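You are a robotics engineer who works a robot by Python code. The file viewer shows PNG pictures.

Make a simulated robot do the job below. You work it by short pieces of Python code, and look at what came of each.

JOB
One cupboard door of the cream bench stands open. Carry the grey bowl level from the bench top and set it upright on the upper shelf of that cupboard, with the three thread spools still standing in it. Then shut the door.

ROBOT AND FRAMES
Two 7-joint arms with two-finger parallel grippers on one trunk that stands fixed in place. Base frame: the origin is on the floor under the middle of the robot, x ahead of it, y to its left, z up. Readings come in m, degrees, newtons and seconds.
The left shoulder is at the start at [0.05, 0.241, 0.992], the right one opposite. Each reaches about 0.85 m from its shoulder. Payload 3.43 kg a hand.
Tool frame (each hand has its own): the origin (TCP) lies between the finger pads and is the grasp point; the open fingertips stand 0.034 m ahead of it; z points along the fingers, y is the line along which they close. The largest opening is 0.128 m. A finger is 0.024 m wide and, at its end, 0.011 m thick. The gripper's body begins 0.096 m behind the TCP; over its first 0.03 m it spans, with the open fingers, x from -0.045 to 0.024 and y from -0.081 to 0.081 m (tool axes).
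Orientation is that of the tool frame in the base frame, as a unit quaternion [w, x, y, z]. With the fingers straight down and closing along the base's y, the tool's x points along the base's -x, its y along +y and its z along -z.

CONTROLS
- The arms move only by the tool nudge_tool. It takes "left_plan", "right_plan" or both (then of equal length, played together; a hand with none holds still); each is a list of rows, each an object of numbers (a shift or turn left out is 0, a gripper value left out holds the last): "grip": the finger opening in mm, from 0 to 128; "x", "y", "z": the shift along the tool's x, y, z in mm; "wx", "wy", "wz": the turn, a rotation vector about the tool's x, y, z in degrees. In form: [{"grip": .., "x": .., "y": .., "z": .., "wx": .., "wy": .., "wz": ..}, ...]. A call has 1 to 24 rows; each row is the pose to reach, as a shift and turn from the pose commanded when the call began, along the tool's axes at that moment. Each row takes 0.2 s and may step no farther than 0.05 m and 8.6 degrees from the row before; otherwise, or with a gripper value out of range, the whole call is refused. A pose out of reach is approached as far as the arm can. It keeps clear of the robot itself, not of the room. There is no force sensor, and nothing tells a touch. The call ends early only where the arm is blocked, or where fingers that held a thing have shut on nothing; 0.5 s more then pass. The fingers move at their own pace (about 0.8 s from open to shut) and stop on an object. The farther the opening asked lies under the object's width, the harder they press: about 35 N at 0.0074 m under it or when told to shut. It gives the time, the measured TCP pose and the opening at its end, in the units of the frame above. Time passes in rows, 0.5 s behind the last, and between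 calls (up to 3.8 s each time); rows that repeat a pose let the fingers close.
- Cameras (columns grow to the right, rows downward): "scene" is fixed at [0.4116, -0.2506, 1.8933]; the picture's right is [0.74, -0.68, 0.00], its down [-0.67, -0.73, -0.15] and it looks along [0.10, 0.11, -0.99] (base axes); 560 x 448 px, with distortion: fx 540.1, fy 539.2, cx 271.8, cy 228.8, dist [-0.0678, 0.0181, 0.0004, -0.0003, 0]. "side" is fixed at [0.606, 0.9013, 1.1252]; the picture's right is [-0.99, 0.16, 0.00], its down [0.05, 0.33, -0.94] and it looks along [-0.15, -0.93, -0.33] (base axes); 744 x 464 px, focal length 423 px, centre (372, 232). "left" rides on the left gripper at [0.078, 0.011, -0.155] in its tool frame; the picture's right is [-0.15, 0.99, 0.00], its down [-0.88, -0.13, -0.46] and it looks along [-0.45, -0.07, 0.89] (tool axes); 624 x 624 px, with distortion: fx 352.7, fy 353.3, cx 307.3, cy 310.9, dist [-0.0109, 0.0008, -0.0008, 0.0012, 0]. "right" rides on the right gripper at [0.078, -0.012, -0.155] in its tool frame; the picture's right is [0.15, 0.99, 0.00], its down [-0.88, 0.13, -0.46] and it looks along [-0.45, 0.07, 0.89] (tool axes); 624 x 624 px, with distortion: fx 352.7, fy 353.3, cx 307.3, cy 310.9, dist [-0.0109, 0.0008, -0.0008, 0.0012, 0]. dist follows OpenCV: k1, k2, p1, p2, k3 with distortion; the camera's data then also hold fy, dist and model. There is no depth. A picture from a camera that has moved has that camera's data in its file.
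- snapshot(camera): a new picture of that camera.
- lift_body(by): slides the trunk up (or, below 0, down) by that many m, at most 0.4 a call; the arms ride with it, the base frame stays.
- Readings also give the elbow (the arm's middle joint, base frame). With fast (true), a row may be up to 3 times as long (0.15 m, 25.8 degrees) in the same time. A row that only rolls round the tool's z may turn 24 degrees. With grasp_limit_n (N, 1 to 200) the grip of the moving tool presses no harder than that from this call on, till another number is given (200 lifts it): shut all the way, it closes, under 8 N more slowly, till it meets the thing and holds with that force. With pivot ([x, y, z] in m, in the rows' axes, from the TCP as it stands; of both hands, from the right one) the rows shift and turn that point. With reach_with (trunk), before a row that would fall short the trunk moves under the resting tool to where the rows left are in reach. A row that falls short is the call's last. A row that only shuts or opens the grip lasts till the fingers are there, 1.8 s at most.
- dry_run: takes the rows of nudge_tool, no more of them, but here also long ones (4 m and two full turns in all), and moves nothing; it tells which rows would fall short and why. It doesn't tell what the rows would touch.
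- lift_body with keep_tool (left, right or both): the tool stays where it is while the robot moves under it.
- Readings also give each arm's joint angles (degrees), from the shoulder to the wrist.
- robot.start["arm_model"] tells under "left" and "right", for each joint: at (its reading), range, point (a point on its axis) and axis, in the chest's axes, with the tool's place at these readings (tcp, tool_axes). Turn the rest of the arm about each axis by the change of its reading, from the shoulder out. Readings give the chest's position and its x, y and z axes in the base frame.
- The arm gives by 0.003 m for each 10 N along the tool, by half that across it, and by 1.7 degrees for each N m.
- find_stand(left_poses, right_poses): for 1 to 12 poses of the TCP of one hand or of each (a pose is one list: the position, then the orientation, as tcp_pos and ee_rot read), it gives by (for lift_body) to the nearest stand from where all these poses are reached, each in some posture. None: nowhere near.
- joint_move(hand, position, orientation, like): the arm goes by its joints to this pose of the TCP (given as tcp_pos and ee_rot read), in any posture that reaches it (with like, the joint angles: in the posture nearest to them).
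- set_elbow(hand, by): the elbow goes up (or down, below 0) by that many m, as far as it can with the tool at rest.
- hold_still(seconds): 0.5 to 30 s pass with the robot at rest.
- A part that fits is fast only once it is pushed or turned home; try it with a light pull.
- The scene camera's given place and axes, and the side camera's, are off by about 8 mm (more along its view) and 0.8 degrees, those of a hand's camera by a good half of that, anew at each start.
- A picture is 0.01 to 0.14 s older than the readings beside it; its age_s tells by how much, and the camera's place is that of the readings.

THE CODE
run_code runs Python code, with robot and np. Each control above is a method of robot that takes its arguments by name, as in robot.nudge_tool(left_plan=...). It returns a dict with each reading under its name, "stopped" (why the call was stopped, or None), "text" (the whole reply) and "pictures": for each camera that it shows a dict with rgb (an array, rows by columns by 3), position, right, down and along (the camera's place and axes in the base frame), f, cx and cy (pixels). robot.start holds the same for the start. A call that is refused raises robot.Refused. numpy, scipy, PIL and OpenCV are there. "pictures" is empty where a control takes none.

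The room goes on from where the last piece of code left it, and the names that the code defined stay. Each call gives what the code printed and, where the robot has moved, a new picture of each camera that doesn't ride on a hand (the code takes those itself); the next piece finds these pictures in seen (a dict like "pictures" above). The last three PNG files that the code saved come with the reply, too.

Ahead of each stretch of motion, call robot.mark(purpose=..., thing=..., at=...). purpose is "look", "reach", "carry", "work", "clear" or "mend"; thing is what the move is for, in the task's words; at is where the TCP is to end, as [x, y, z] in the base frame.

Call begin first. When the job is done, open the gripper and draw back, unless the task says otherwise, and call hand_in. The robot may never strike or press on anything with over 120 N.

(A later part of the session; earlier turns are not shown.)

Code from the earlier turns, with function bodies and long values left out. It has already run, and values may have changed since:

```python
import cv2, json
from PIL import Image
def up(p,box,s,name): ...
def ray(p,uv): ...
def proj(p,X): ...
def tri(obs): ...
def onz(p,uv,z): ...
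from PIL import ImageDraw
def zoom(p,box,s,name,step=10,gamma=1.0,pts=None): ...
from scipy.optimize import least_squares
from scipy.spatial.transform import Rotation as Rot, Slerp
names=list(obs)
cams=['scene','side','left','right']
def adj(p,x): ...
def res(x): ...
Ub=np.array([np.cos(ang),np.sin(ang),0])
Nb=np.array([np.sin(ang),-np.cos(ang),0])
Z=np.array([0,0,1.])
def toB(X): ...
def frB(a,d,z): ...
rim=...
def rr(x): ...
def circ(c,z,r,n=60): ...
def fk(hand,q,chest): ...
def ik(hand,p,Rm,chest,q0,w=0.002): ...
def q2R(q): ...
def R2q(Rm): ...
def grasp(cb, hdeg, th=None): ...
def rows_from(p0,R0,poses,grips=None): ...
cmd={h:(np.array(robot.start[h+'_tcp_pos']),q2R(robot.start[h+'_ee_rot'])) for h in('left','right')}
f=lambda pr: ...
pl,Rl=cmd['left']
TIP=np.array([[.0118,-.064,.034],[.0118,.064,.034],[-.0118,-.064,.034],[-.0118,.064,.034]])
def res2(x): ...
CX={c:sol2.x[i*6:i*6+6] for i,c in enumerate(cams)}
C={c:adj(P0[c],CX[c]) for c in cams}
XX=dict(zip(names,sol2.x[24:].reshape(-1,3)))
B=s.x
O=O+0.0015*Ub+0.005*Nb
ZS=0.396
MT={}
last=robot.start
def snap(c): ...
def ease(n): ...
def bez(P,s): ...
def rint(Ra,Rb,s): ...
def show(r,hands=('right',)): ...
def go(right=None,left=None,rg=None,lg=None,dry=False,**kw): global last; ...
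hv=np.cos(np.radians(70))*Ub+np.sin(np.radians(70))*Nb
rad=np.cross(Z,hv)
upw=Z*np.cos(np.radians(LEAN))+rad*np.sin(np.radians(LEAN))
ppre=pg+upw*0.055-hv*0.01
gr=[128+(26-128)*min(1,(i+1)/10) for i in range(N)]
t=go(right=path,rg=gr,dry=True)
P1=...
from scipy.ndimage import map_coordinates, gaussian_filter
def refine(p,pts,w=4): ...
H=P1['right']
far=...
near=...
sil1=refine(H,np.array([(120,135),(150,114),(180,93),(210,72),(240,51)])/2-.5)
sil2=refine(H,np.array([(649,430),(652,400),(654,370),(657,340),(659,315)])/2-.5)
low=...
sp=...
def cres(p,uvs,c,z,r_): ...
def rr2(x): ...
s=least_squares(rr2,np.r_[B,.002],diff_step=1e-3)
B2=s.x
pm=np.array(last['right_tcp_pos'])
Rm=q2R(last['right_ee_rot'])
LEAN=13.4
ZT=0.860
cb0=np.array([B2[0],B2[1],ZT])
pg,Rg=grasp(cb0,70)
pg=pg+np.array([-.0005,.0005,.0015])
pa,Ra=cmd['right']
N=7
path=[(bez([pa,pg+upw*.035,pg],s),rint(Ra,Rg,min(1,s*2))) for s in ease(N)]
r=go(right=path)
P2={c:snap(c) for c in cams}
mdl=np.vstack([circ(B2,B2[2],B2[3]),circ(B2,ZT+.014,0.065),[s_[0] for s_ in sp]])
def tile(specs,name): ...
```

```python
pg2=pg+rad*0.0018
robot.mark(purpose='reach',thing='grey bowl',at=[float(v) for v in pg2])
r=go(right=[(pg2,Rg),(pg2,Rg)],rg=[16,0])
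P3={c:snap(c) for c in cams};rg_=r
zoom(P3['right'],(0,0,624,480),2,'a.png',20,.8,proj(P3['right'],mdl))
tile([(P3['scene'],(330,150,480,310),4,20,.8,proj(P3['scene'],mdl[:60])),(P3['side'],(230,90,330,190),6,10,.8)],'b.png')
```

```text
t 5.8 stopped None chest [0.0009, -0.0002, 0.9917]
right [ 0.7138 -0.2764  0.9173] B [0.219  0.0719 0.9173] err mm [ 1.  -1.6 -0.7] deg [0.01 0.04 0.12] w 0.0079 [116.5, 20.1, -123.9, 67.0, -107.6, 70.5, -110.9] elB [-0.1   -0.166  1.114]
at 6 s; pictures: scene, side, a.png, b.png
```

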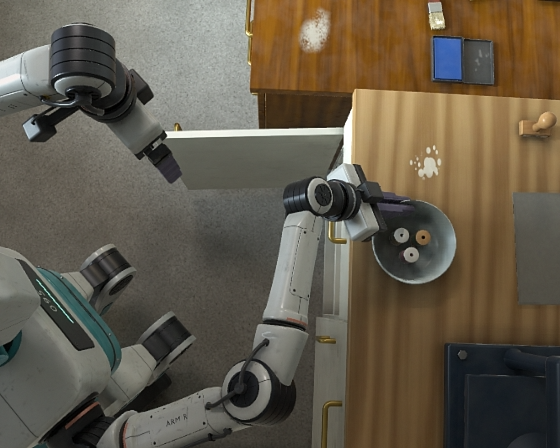

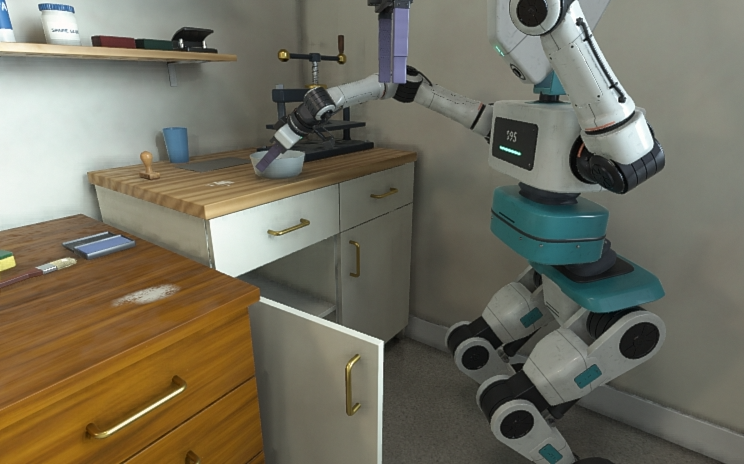

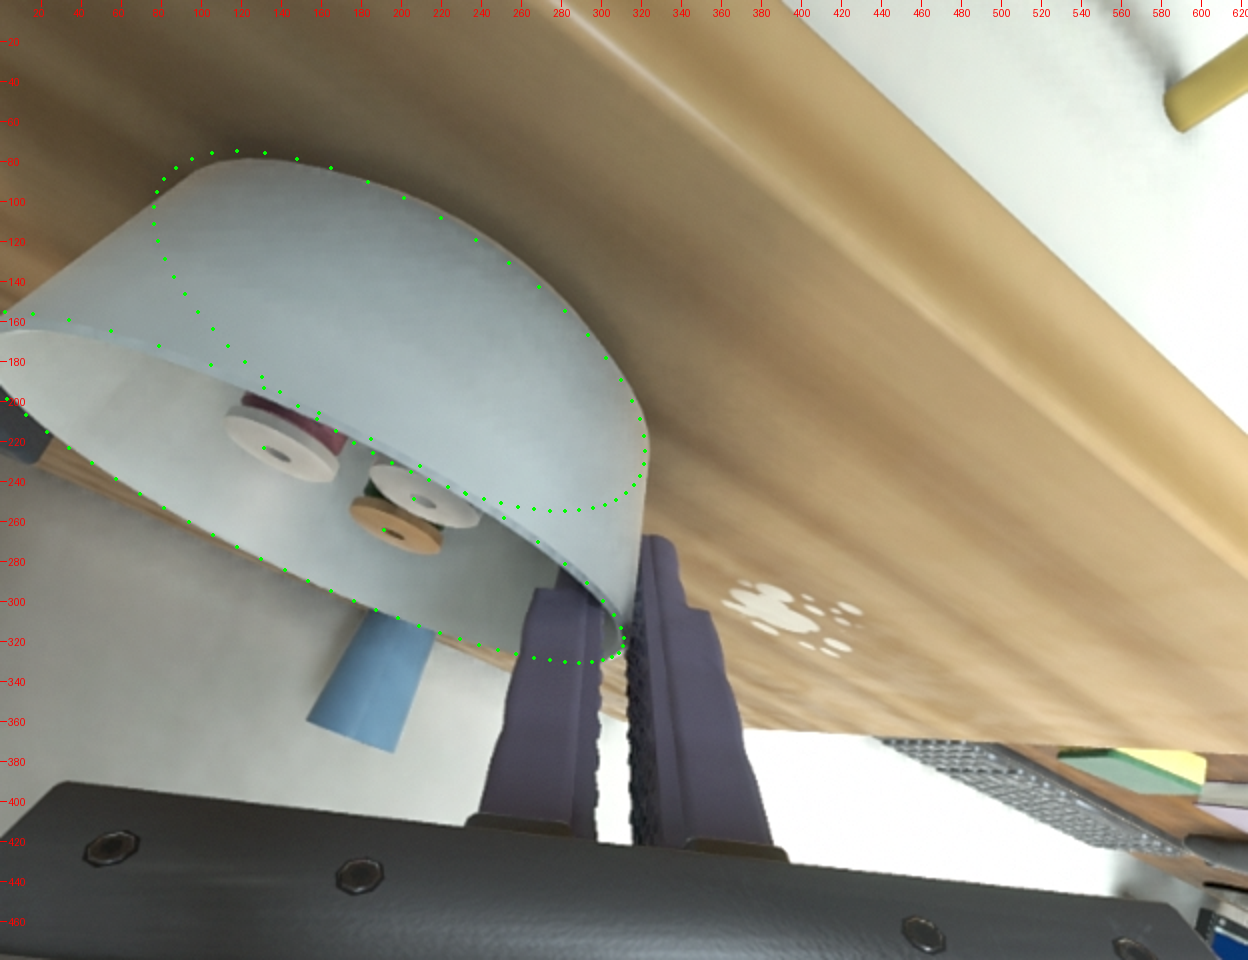

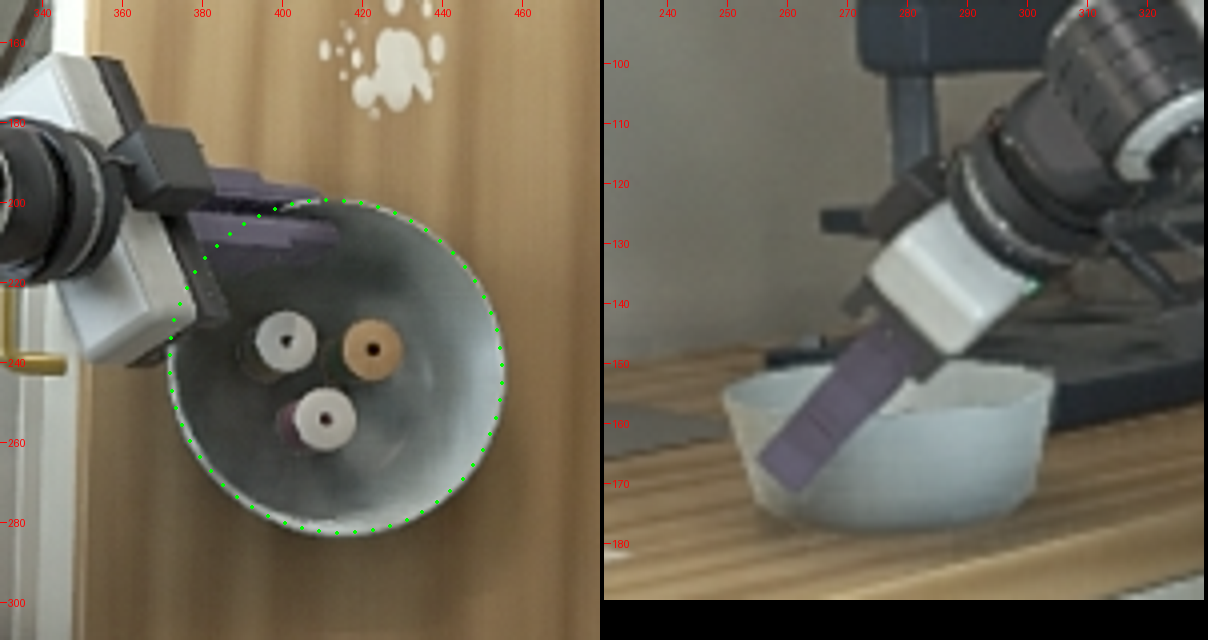

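```python
pa,Ra=cmd['right']
pe=pa+Z*0.03-Nb*0.005
path=[(bez([pa,pa+Z*.02,pe],s),Ra) for s in ease(6)]
robot.mark(purpose='carry',thing='grey bowl',at=[float(v) for v in pe])
r=go(right=path)
P4={c:snap(c) for c in cams}
pG=np.array(rg_['right_tcp_pos']);RG=q2R(rg_['right_ee_rot'])
zoom(P4['right'],(0,0,624,480),2,'a.png',20,.8,proj(P3['right'],mdl))
sh=np.array(r['right_tcp_pos'])-pG
tile([(P4['scene'],(330,150,480,310),4,20,.8,proj(P4['scene'],mdl[:60]+sh)),(P4['side'],(230,90,330,190),6,10,.8,proj(P4['side'],mdl[:60]+sh))],'b.png')
```

```text
t 7.3 stopped None chest [0.001, -0.0002, 0.9917]
right [ 0.7092 -0.2709  0.9478] B [0.2197 0.0647 0.9478] err mm [-0.1  0.3 -0.2] deg [0.19 0.15 0.06] w 0.0079 [118.9, 19.6, -122.4, 66.0, -105.5, 72.8, -113.6] elB [-0.101 -0.173  1.125]
at 7 s; pictures: scene, side, a.png, b.png
```

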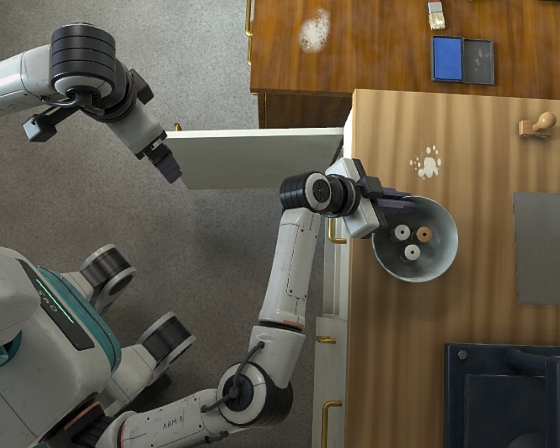

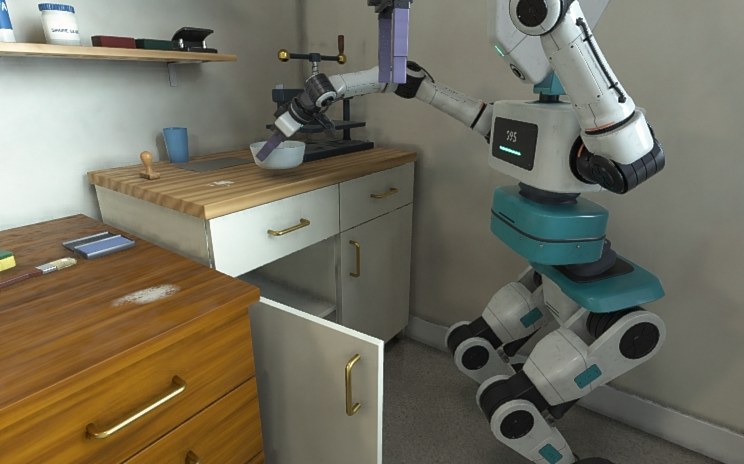

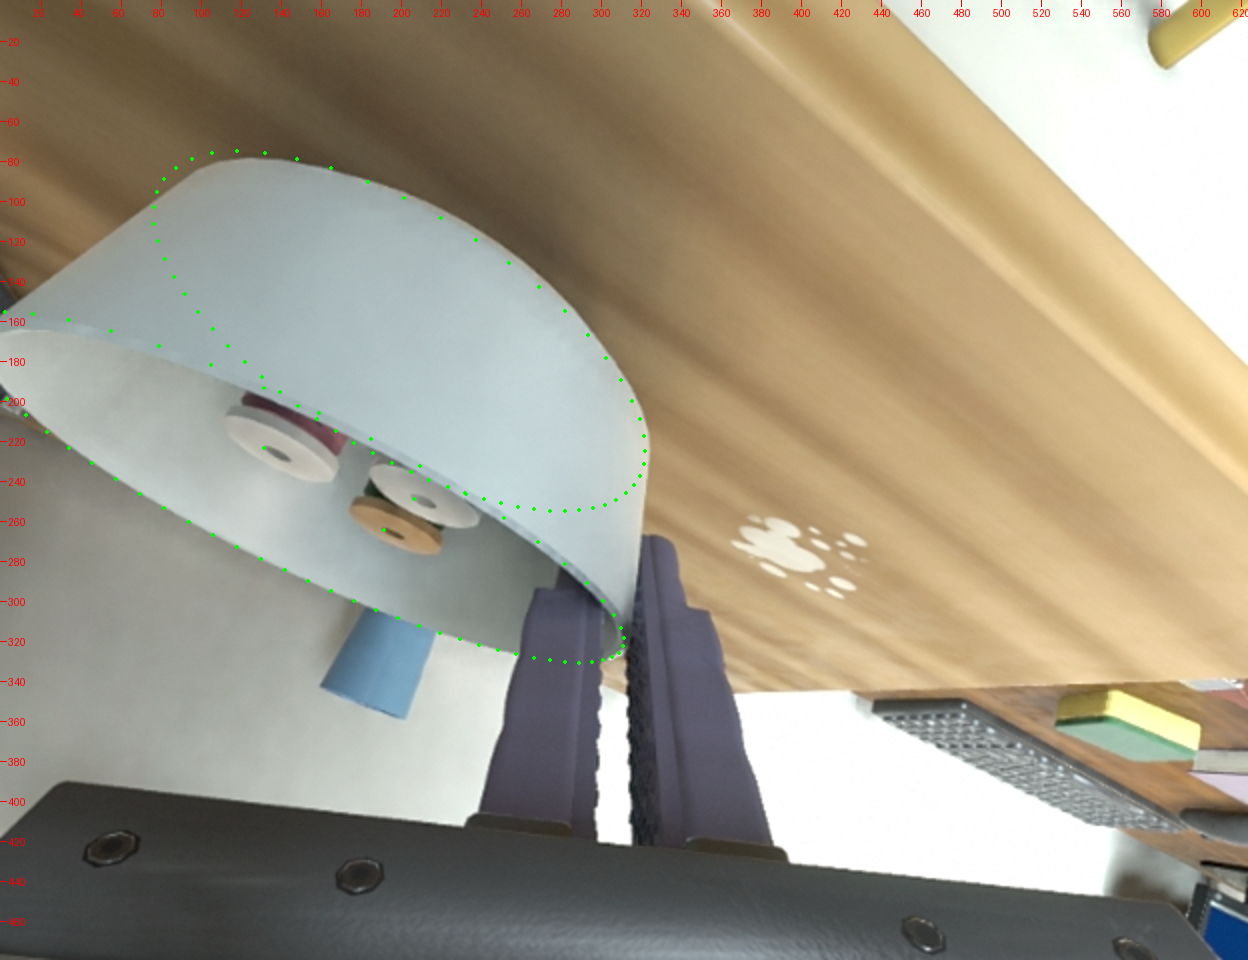

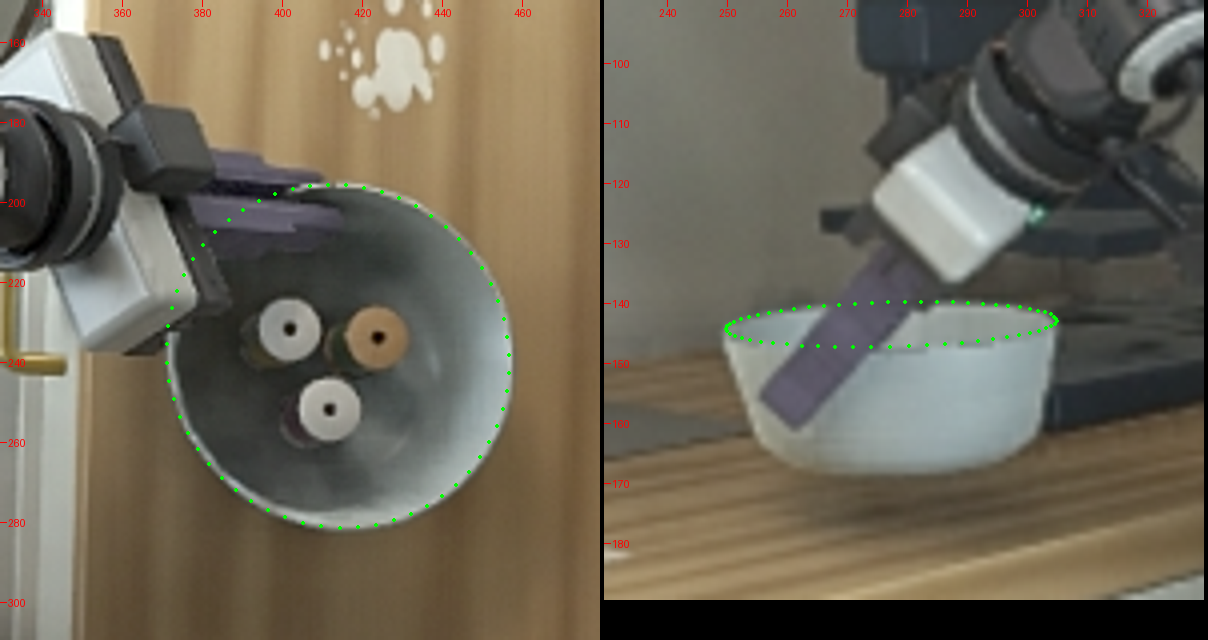

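```python
off=pg2-cb0
def held(cb,h):
    Ry=Rot.from_rotvec(Z*np.radians(70-h)).as_matrix()
    return cb+Ry@off,Ry@Rg
c_now=cmd['right'][0]-off
c1=frB(.125,-.155,ZT+.005);H1=56
N=15
ss=ease(N)
cs=[bez([c_now,c_now-Nb*.10+Z*.005,frB(.125,-.15,ZT+.04),c1],s) for s in ss]
path=[held(c,70+(H1-70)*s) for c,s in zip(cs,ss)]
q=np.array(last['right_joint angles']);ch=np.array(last['chest position'])
lf=np.array([pl+Rl@[0,y,z] for y in(-.075,.075) for z in(.034,0,-.05,-.1)])
for c,(p,Rm) in zip(cs,path):
    q,e,er=ik('right',p,Rm,ch,q);_,_,pts=fk('right',q,ch)
    arm=np.vstack([np.linspace(pts[3],pts[5],10),np.linspace(pts[5],p,10),[p+Rm@[-.045,.08,-.1],p+Rm@[-.045,.08,-.14]]])
    print(toB(c).round(3),q.round(0),round(np.linalg.norm(arm[:,None]-lf,axis=2).min(),3))
print(go(right=path,dry=True))
```

```text
[0.153 0.091 0.89 ] [ 119.   20. -123.   67. -106.   73. -113.] 0.185
[0.153 0.081 0.891] [ 120.   20. -122.   70. -106.   74. -111.] 0.176
[0.152 0.065 0.891] [ 122.   21. -122.   74. -106.   75. -109.] 0.16
[0.151 0.042 0.892] [ 123.   21. -122.   80. -106.   77. -106.] 0.137
[0.148 0.014 0.893] [ 125.   21. -121.   86. -106.   78. -102.] 0.111
[ 0.145 -0.018  0.894] [ 127.   21. -120.   92. -105.   81.  -99.] 0.083
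[ 0.141 -0.05   0.893] [ 129.   21. -119.   98. -105.   83.  -95.] 0.061
[ 0.137 -0.081  0.892] [ 130.   20. -118.  103. -104.   84.  -91.] 0.056
[ 0.133 -0.108  0.889] [ 131.   19. -116.  107. -103.   86.  -87.] 0.066
[ 0.129 -0.128  0.884] [ 132.   18. -115.  110. -102.   86.  -85.] 0.077
[ 0.127 -0.142  0.879] [ 132.   18. -114.  113. -102.   87.  -83.] 0.085
[ 0.126 -0.15   0.874] [ 132.   17. -114.  115. -102.   87.  -81.] 0.089
[ 0.125 -0.154  0.869] [ 132.   17. -114.  116. -103.   87.  -80.] 0.093
[ 0.125 -0.155  0.866] [ 132.   17. -114.  116. -103.   86.  -80.] 0.096
[ 0.125 -0.155  0.865] [ 132.   17. -114.  117. -103.   86.  -80.] 0.097
every row is in reach
at 7 s; pictures: scene, side
```

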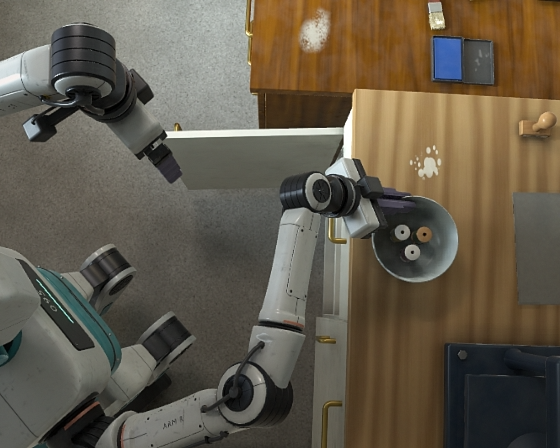

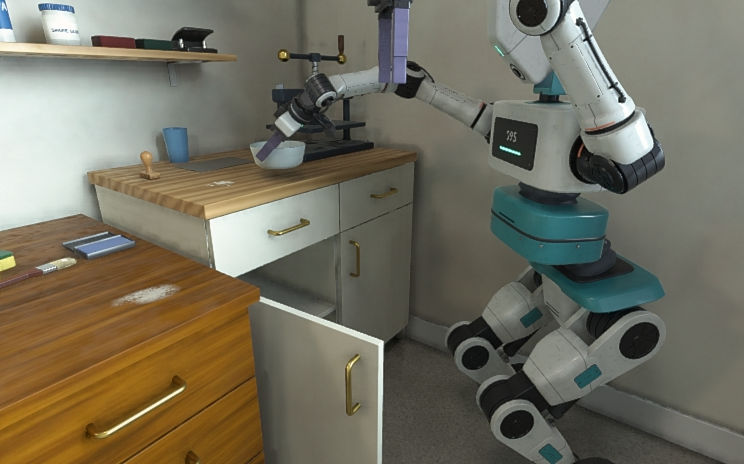

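```python
c1=frB(.055,-.14,ZT+.005);H1=54
cs=[bez([c_now,frB(.09,.0,ZT+.03),frB(.055,-.13,ZT+.035),c1],s) for s in ss]
path=[held(c,70+(H1-70)*(1-(1-s)**2)) for c,s in zip(cs,ss)]
q=np.array(last['right_joint angles'])
for c,(p,Rm) in zip(cs,path):
    q,e,er=ik('right',p,Rm,ch,q);_,_,pts=fk('right',q,ch)
    arm=np.vstack([np.linspace(pts[3],pts[5],10),np.linspace(pts[5],p,10),[p+Rm@[-.045,.08,-.1],p+Rm@[-.045,.08,-.14]]])
    print(toB(c).round(3),q.round(0),round(np.linalg.norm(arm[:,None]-lf,axis=2).min(),3),toB(pts[3]).round(3))
print(go(right=path,dry=True))
print(go(right=[path[-1],held(frB(.10,-.15,.55+.155),54),held(frB(.15,-.12,ZS+.04+.155),54),held(frB(.165,.135,ZS+.02+.155),54),held(frB(.165,.135,ZS+.155),54)],dry=True))
```

```text
[0.151 0.091 0.89 ] [ 120.   20. -123.   68. -106.   73. -113.] 0.186 [-0.104 -0.171  1.129]
[0.145 0.082 0.89 ] [ 121.   22. -123.   73. -107.   73. -111.] 0.178 [-0.115 -0.169  1.134]
[0.135 0.066 0.89 ] [ 123.   25. -123.   80. -107.   74. -108.] 0.164 [-0.131 -0.166  1.141]
[0.124 0.045 0.89 ] [ 126.   28. -123.   88. -108.   75. -106.] 0.149 [-0.15  -0.165  1.149]
[0.111 0.019 0.89 ] [ 129.   30. -122.   97. -109.   77. -103.] 0.135 [-0.168 -0.164  1.156]
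[ 0.098 -0.01   0.89 ] [ 131.   32. -122.  105. -109.   79.  -99.] 0.127 [-0.184 -0.166  1.163]
[ 0.086 -0.04   0.889] [ 134.   34. -121.  113. -108.   80.  -96.] 0.121 [-0.195 -0.168  1.169]
[ 0.075 -0.068  0.888] [ 135.   34. -120.  119. -107.   82.  -93.] 0.099 [-0.201 -0.172  1.175]
[ 0.067 -0.093  0.885] [ 137.   34. -118.  124. -106.   84.  -89.] 0.088 [-0.202 -0.175  1.18 ]
[ 0.061 -0.112  0.882] [ 137.   33. -117.  127. -105.   85.  -86.] 0.086 [-0.2   -0.179  1.184]
[ 0.058 -0.126  0.877] [ 138.   32. -117.  129. -105.   85.  -84.] 0.09 [-0.197 -0.181  1.186]
[ 0.056 -0.134  0.873] [ 137.   31. -116.  131. -105.   86.  -82.] 0.095 [-0.193 -0.182  1.187]
[ 0.055 -0.138  0.869] [ 137.   31. -116.  132. -105.   86.  -81.] 0.1 [-0.189 -0.183  1.187]
[ 0.055 -0.14   0.866] [ 137.   31. -116.  132. -105.   86.  -80.] 0.102 [-0.187 -0.183  1.187]
[ 0.055 -0.14   0.865] [ 137.   30. -116.  132. -105.   86.  -80.] 0.103 [-0.187 -0.183  1.187]
every row is in reach
every row is in reach
at 7 s; pictures: scene, side
```

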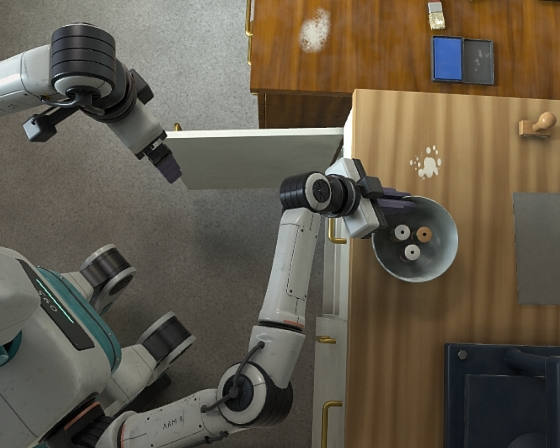

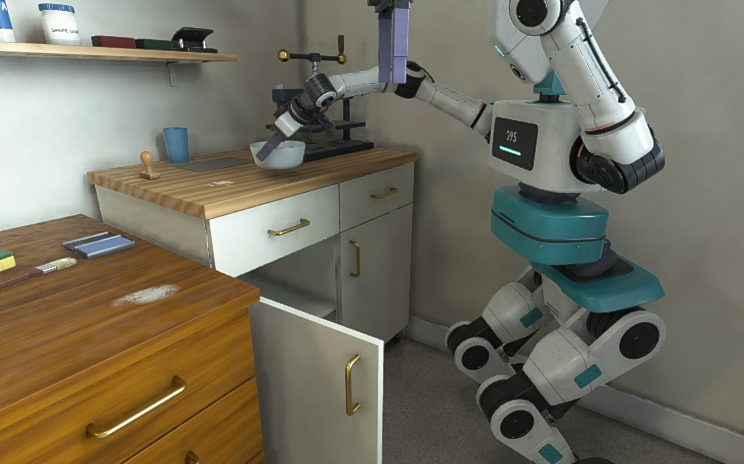

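```python
robot.mark(purpose='carry',thing='grey bowl',at=[float(v) for v in path[-1][0]])
r=go(right=path)
P5={c:snap(c) for c in cams}
tile([(P5['right'],(0,0,624,480),1,40,.8,proj(P3['right'],mdl)),(P5['left'],(0,0,624,480),1,40,.8)],'a.png')
print(r['text'])
```

```text
t 10.6 stopped None chest [0.001, -0.0002, 0.9921]
right [ 0.4559 -0.1714  0.9218] B [ 0.1109 -0.1847  0.9218] err mm [ 1.1 -1.5 -1.2] deg [0.22 0.06 0.07] w 0.0079 [136.0, 31.0, -115.9, 131.9, -105.6, 86.4, -80.3] elB [-0.188 -0.181  1.183]
time_s: 10.6
left_tcp_pos: [0.438, 0.0508, 1.153]
left_ee_rot: [0.0, 0.0, 1.0, -0.001]
left_gripper_width: 0.1282
left_joint angles: [147.1, -2.5, -123.2, 40.2, -28.9, 115.3, -140.7]
left_elbow: [0.228, 0.209, 1.2453]
right_tcp_pos: [0.4559, -0.1714, 0.9218]
right_ee_rot: [0.394, 0.024, 0.909, -0.136]
right_gripper_width: 0.0079
right_joint angles: [136.0, 31.0, -115.9, 131.9, -105.6, 86.4, -80.3]
right_elbow: [0.2468, -0.3852, 1.1831]
right joints allow a turn about the tool's z of: [260.0, -90.0]
trunk travel left (down, up): [-0.163, 0.238]
chest position: [0.001, -0.0002, 0.9921]
chest axes: [[1.0, 0.0, -0.0002], [0.0, 1.0, 0.0], [0.0002, 0.0, 1.0]]
at 11 s; pictures: scene, side, a.png
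```

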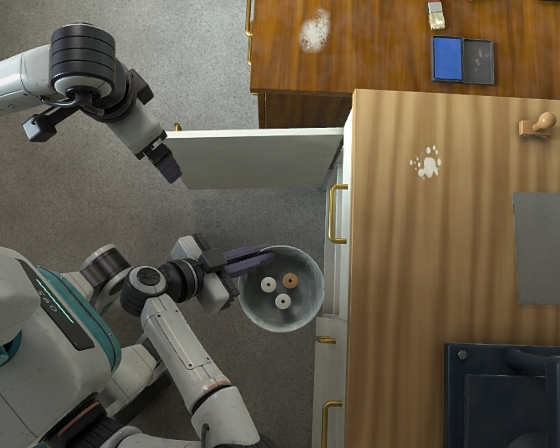

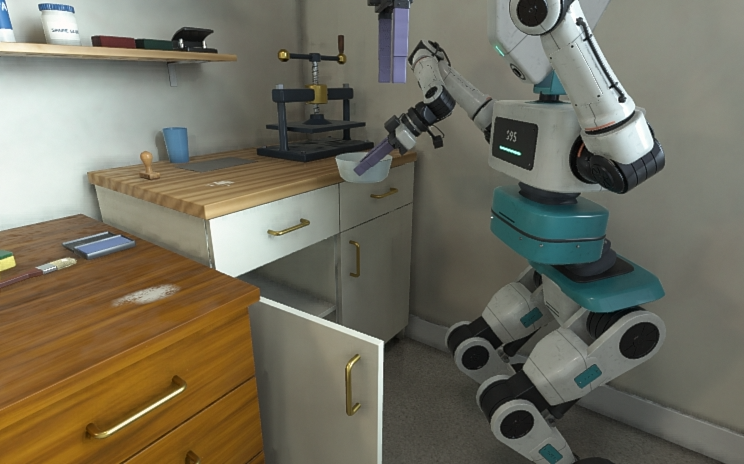

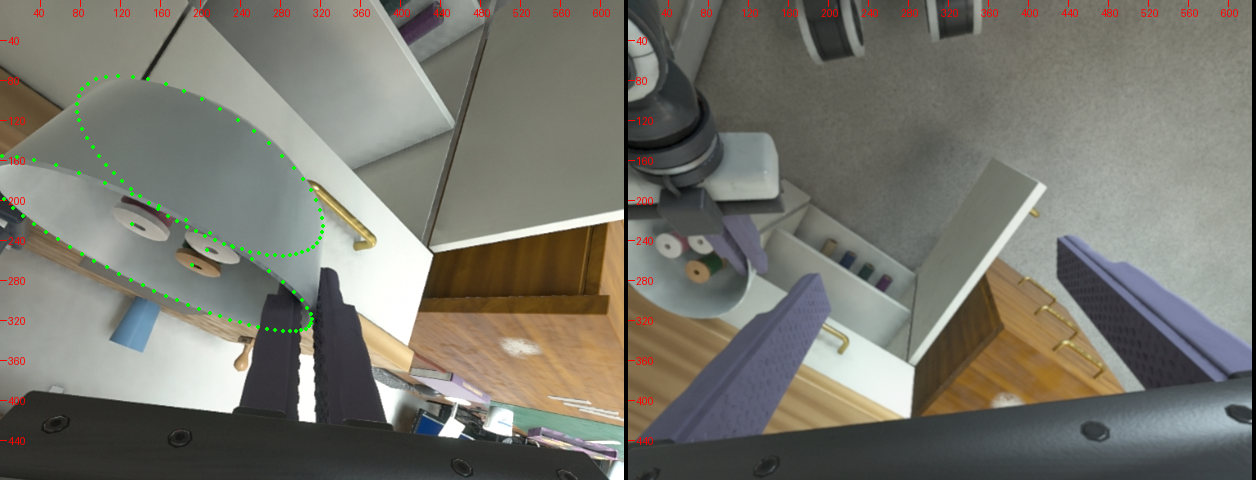

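```python
robot.mark(purpose='carry',thing='grey bowl',at=[float(v) for v in cmd['right'][0]-Z*.15])
z0=last['chest position'][2]
r=robot.lift_body(by=-0.15);last=r
dz=r['chest position'][2]-z0
for h in cmd:cmd[h]=(cmd[h][0]+Z*dz,cmd[h][1])
show(r,('right','left'));print(r['text'])
P6={c:snap(c) for c in cams}
tile([(P6['right'],(0,0,624,480),1,40,.8,proj(P3['right'],mdl)),(P6['left'],(0,0,624,480),1,40,.8,proj(P6['left'],[XX[n] for n in names]))],'a.png')
```

```text
t 13.0 stopped None chest [0.0002, 0.0001, 0.8428]
right [ 0.4565 -0.1704  0.772 ] B [ 0.1121 -0.185   0.772 ] err mm [ 1.7 -0.5 -1.7] deg [ 0.17  0.15 -0.09] w 0.0078 [136.5, 30.9, -116.6, 131.8, -105.5, 85.8, -80.2] elB [-0.19  -0.183  1.035]
left [0.4376 0.0522 1.0031] B [ 0.2561 -0.3558  1.0031] err mm [-0.3  1.4 -0.6] deg [0. 0. 0.] w 0.1282 [147.1, -2.3, -123.2, 40.5, -28.8, 115.1, -140.6] elB [ 0.221 -0.619  1.097]
time_s: 13.0
left_tcp_pos: [0.4376, 0.0522, 1.0031]
left_ee_rot: [0.0, 0.0, 1.0, -0.001]
left_gripper_width: 0.1282
left_joint angles: [147.1, -2.3, -123.2, 40.5, -28.8, 115.1, -140.6]
left_elbow: [0.2267, 0.2137, 1.0974]
right_tcp_pos: [0.4565, -0.1704, 0.772]
right_ee_rot: [0.393, 0.025, 0.909, -0.137]
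right_gripper_width: 0.0078
right_joint angles: [136.5, 30.9, -116.6, 131.8, -105.5, 85.8, -80.2]
right_elbow: [0.2444, -0.3855, 1.0353]
trunk travel left (down, up): [-0.013, 0.388]
chest position: [0.0002, 0.0001, 0.8428]
chest axes: [[1.0, 0.0, -0.0002], [0.0, 1.0, 0.0001], [0.0002, -0.0001, 1.0]]
at 13 s; pictures: scene, side, a.png
```

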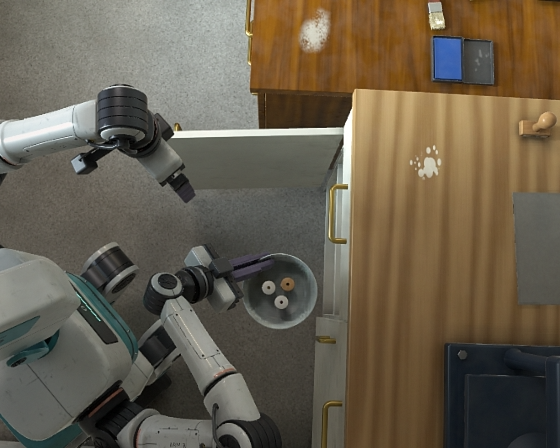

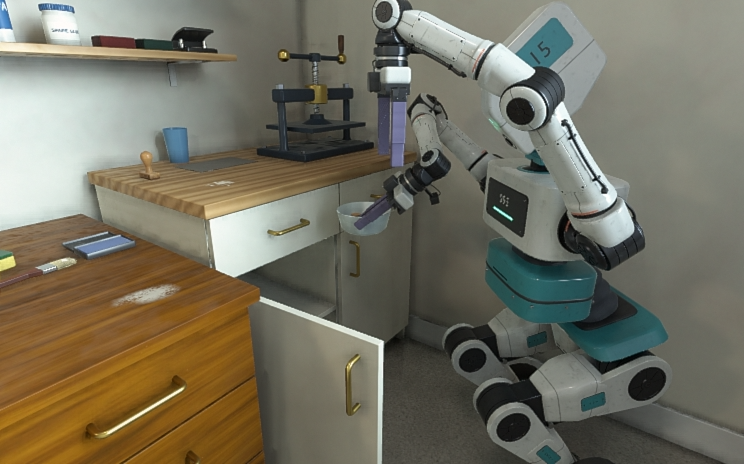

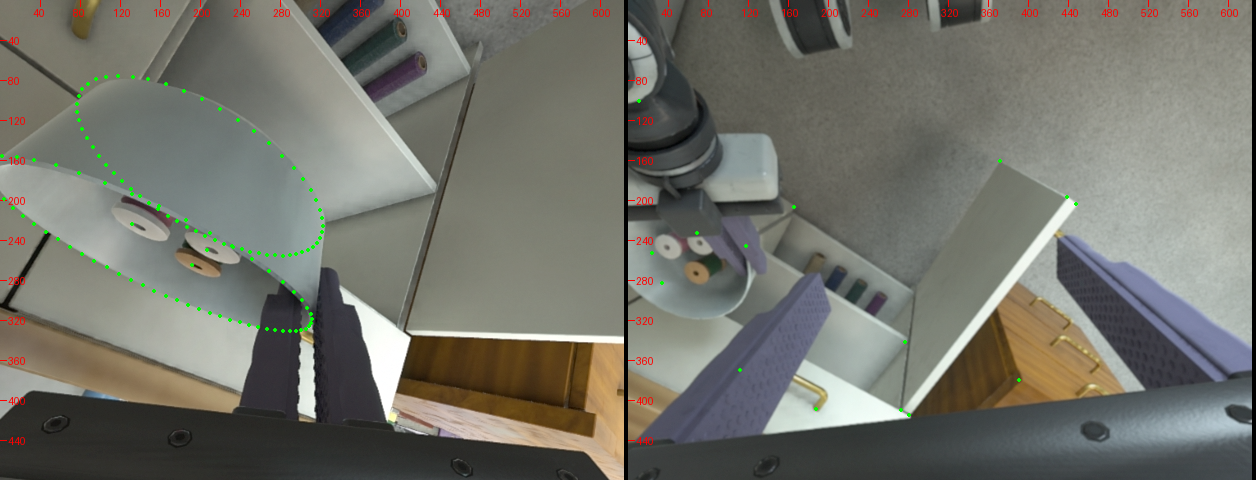

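```python
c_now=c1+Z*dz
c2=frB(.16,-.055,ZS+.035)
N=17;ss=ease(N)
cs=[bez([c_now,frB(.07,-.145,.56),frB(.15,-.165,ZS+.04),c2],s) for s in ss]
path=[held(c,H1) for c in cs]
t=go(right=path,dry=True);print(t)
if t.startswith('every'):
    robot.mark(purpose='carry',thing='grey bowl',at=[float(v) for v in path[-1][0]])
    r=go(right=path)
    P7={c:snap(c) for c in cams}
    sl=np.vstack([np.linspace(XX['shR'],XX['shL'],15),np.linspace(XX['shL'],XX['shL']+Nb*.5,15),np.linspace(XX['shR'],XX['shR']+Nb*.5,15)])
    def vis(p,X):
        X=np.array(X);c=(X-p['position']);k=(c@p['along'])/np.linalg.norm(c,axis=1)>.55;return proj(p,X[k])
    zoom(P7['right'],(0,0,624,480),2,'a.png',20,.8,np.vstack([proj(P3['right'],mdl),vis(P7['right'],sl)]))
    tile([(P7['side'],(230,170,480,380),3,20,.7),(P7['left'],(0,100,330,430),2,20,.8)],'b.png')
```

```text
every row is in reach
t 16.7 stopped None chest [-0.0016, -0.0002, 0.8418]
right [ 0.59   -0.1585  0.4887] B [ 0.2149 -0.099   0.4887] err mm [ 0.8 -2.7 -0.3] deg [0.18 0.08 0.18] w 0.0078 [92.4, 15.6, -132.1, 93.6, -143.6, 69.2, -70.2] elB [-0.061 -0.158  0.84 ]
at 17 s; pictures: scene, side, a.png, b.png
```

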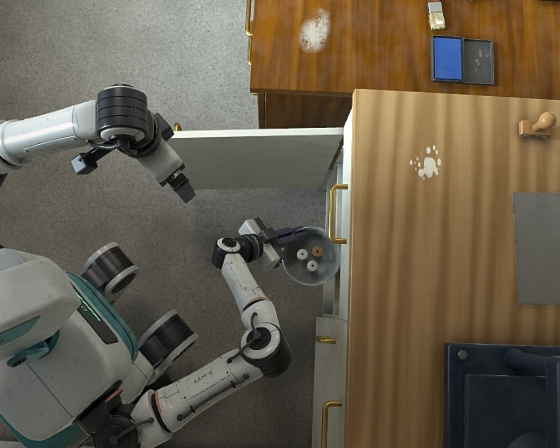

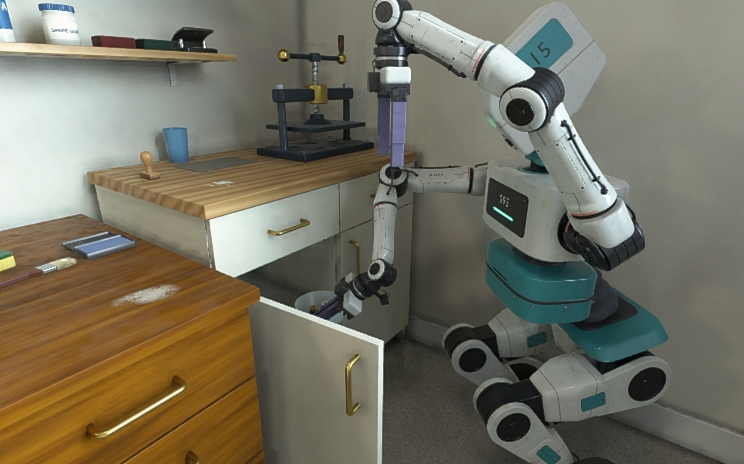

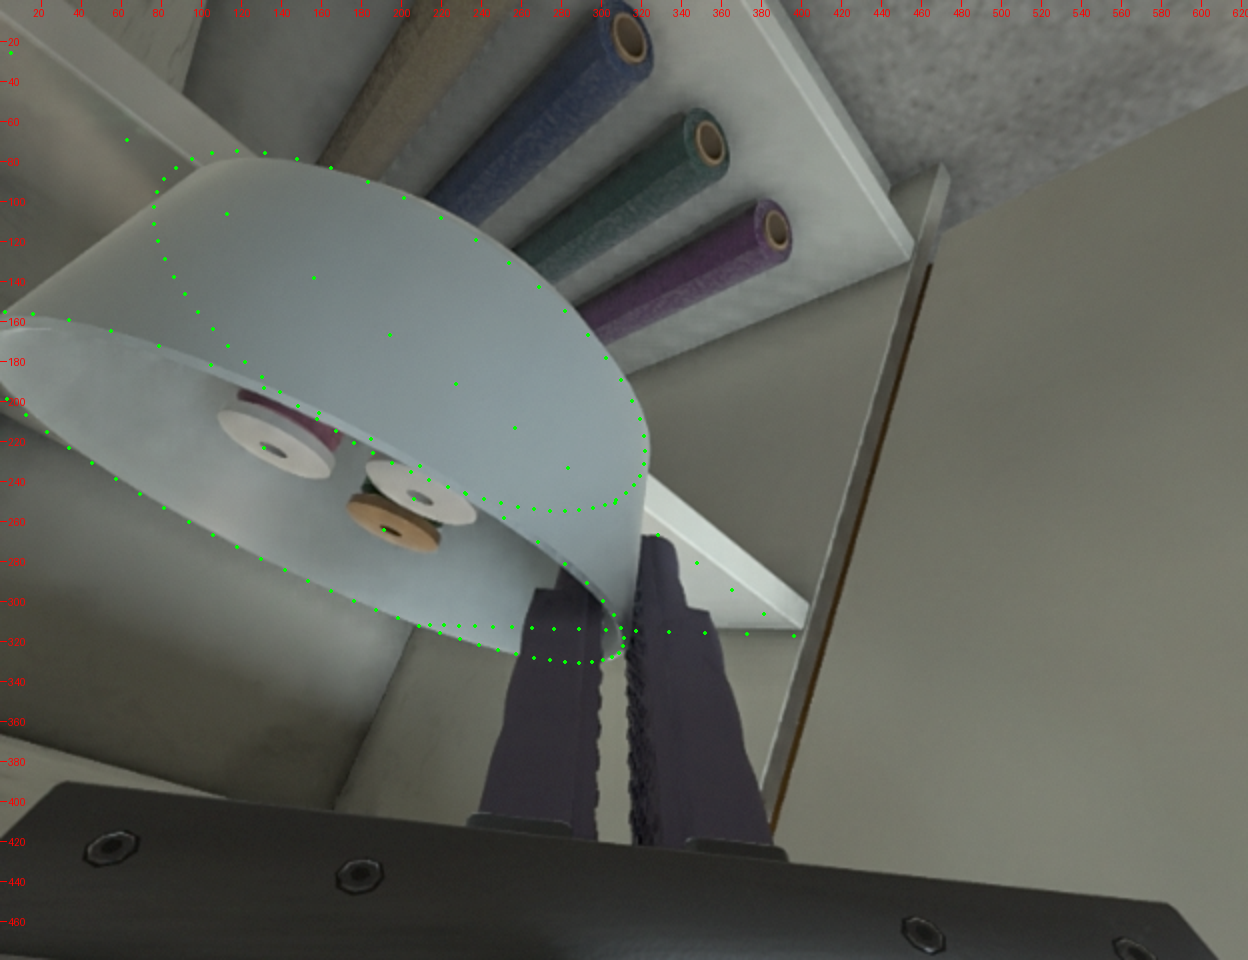

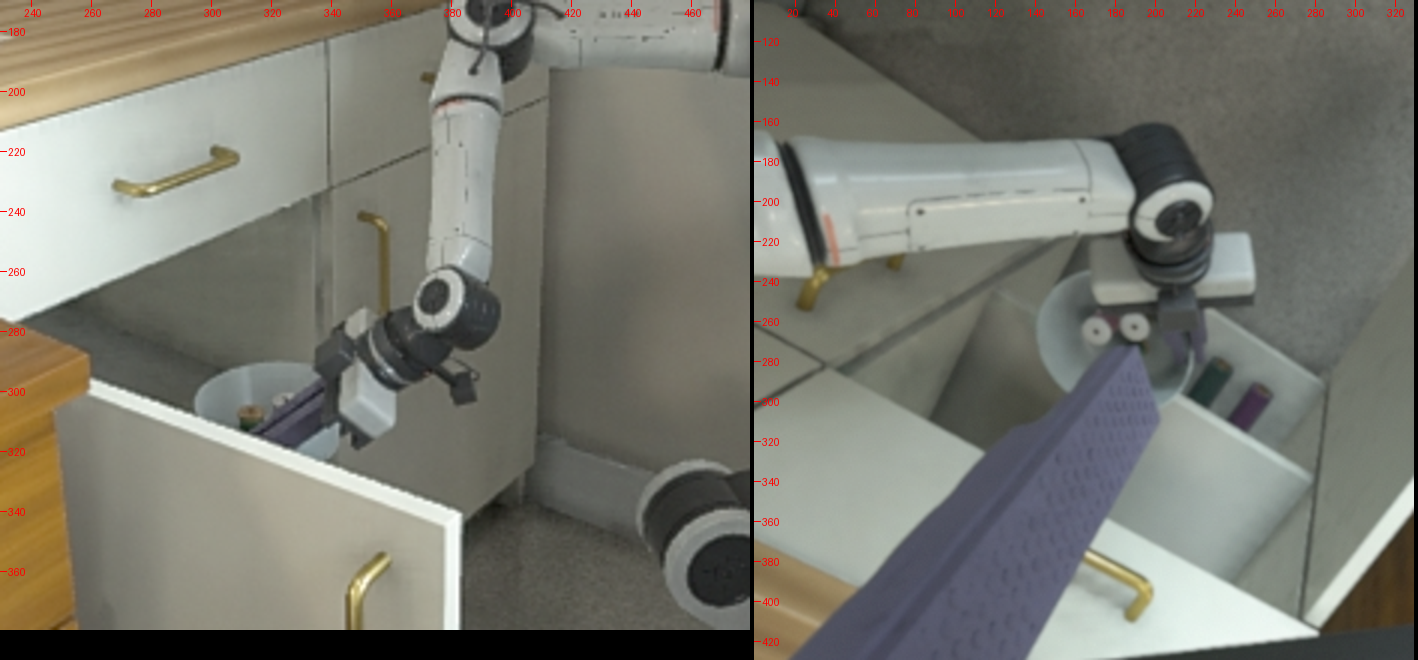

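```python
tile([(P5['right'],(380,40,480,160),4,20,.8),(P6['right'],(360,110,460,230),4,20,.8),(P7['right'],(315,225,415,345),4,20,.8)],'a.png')
e7=np.vstack([refine(P7['right'],np.array([(30,25),(70,58),(110,91),(150,124),(190,157)])/2-.5,2),refine(P7['right'],np.array([(660,519),(690,542),(720,565),(750,588),(780,611)])/2-.5,2)])
e6=refine(P6['right'],[(300,40),(330,73),(360,107),(390,141),(420,176)],4)
tile([(P7['right'],(0,0,120,100),5,20,.8,e7),(P6['right'],(270,0,450,210),3,20,.8,e6)],'b.png')
def dzline(p,uv):
    o,v=ray(p,uv);ob=toB(o);return ob[1:],(v@Z)/(v@Nb)
print(dzline(P7['right'],e7));print(dzline(P6['right'],e6))
```

```text
(array([-0.23460303,  0.53409954]), array([-0.56919537, -0.56741288, -0.56787477, -0.56782012, -0.56081863,
       -0.56128365, -0.56184636, -0.56245708, -0.56263032, -0.56230853]))
(array([-0.32101589,  0.82040047]), array([-1.1812412 , -1.19203002, -1.24300441, -1.24391862, -1.2458342 ]))
at 17 s; pictures: a.png, b.png
```

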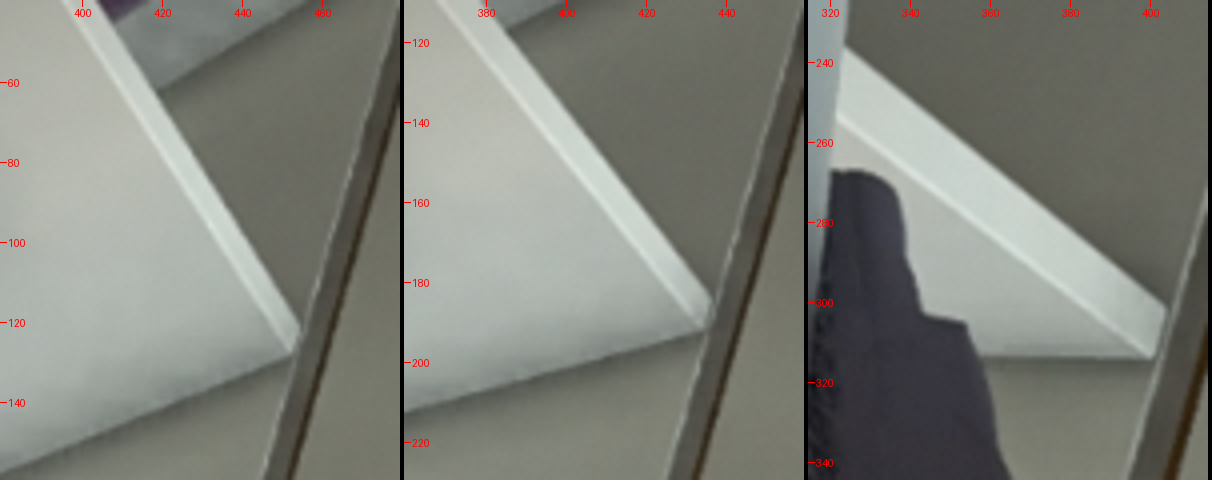

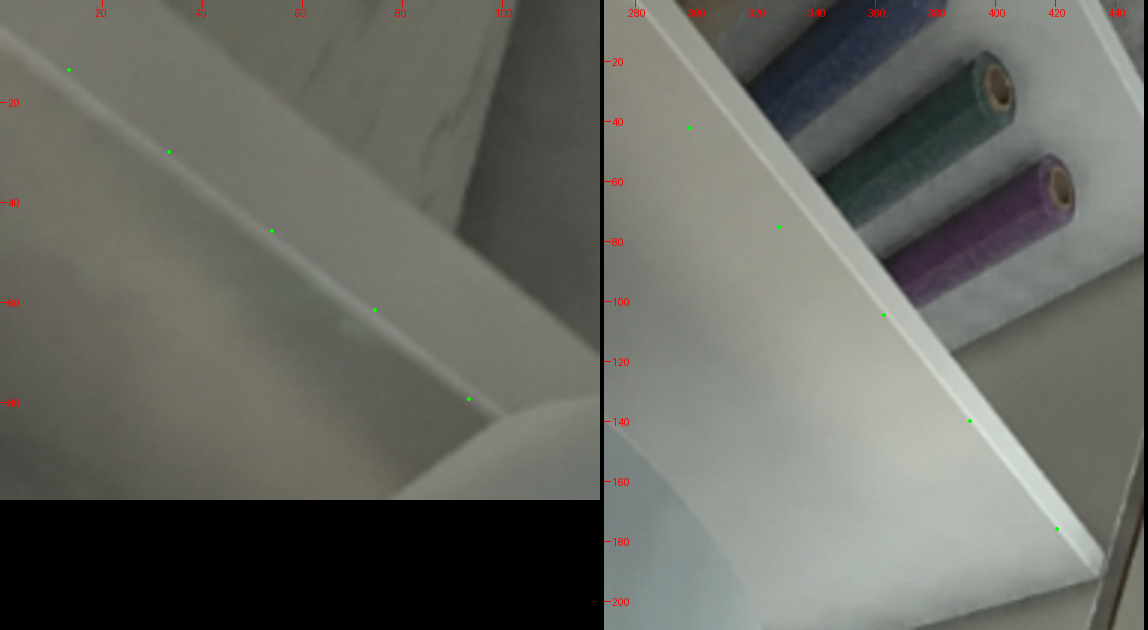

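```python
def crops(items,name,hw=16,s=8,cols=5):
    ims=[]
    for lab,p,X in items:
        u,v=np.round(proj(p,X)[0]).astype(int);Hh,Ww=p['rgb'].shape[:2]
        x0=int(np.clip(u-hw,0,Ww-2*hw));y0=int(np.clip(v-hw,0,Hh-2*hw))
        zoom(p,(x0,y0,x0+2*hw,y0+2*hw),s,name,5,.8);im=Image.open(name).copy();ImageDraw.Draw(im).text((100,2*hw*s-14),lab,fill=(0,0,255));ims.append(np.pad(np.array(im),((0,4),(0,4),(0,0))))
    while len(ims)%cols:ims.append(ims[0]*0)
    Image.fromarray(np.vstack([np.hstack(ims[i:i+cols]) for i in range(0,len(ims),cols)])).save(name)
shl=tri([(P5['right'],(452.5,127.7)),(P6['right'],(434.7,191.5)),(P7['right'],(400.3,313.5))]);print(shl,toB(shl[0]))
rp=tri([(P6['right'],(420.7,63)),(P7['right'],(388.3,114.7))]);rgn=tri([(P6['right'],(400.3,29.3)),(P7['right'],(354.5,71.3))]);print(rp,rgn)
it=[('hL P2',P2['right'],XX['hL']),('hL P4',P4['right'],XX['hL']),('hL P5',P5['right'],XX['hL']),('hL L7',P7['left'],XX['hL']),('topc P5',P5['right'],XX['topc']),
('dh P5',P5['right'],XX['dhto']),('dh P6',P6['right'],XX['dhto']),('cross P5',P5['right'],XX['cross']),('cross L7',P7['left'],XX['cross']),('shL L7',P7['left'],shl[0]),
('shL L0',C['left'],shl[0]),('shL R0',C['right'],shl[0]),('shR side',C['side'],XX['shR']),('shR L0',C['left'],XX['shR']),('shR L7',P7['left'],XX['shR']),
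('rp L7',P7['left'],rp[0]),('rg L7',P7['left'],rgn[0]),('rp P6',P6['right'],rp[0]),('rp P7',P7['right'],rp[0]),('dto L7',P7['left'],XX['dto'])]
crops(it,'a.png')
```

```text
(array([ 0.8381, -0.0845,  0.3869]), [0.0007, 0.0001, 0.0006]) [0.44263377 0.02406209 0.3869    ]
(array([ 0.8334, -0.1819,  0.1027]), [0.0012, 0.0012]) (array([ 0.7749, -0.2359,  0.1077]), [0.0005, 0.0005])
at 17 s; pictures: a.png
```

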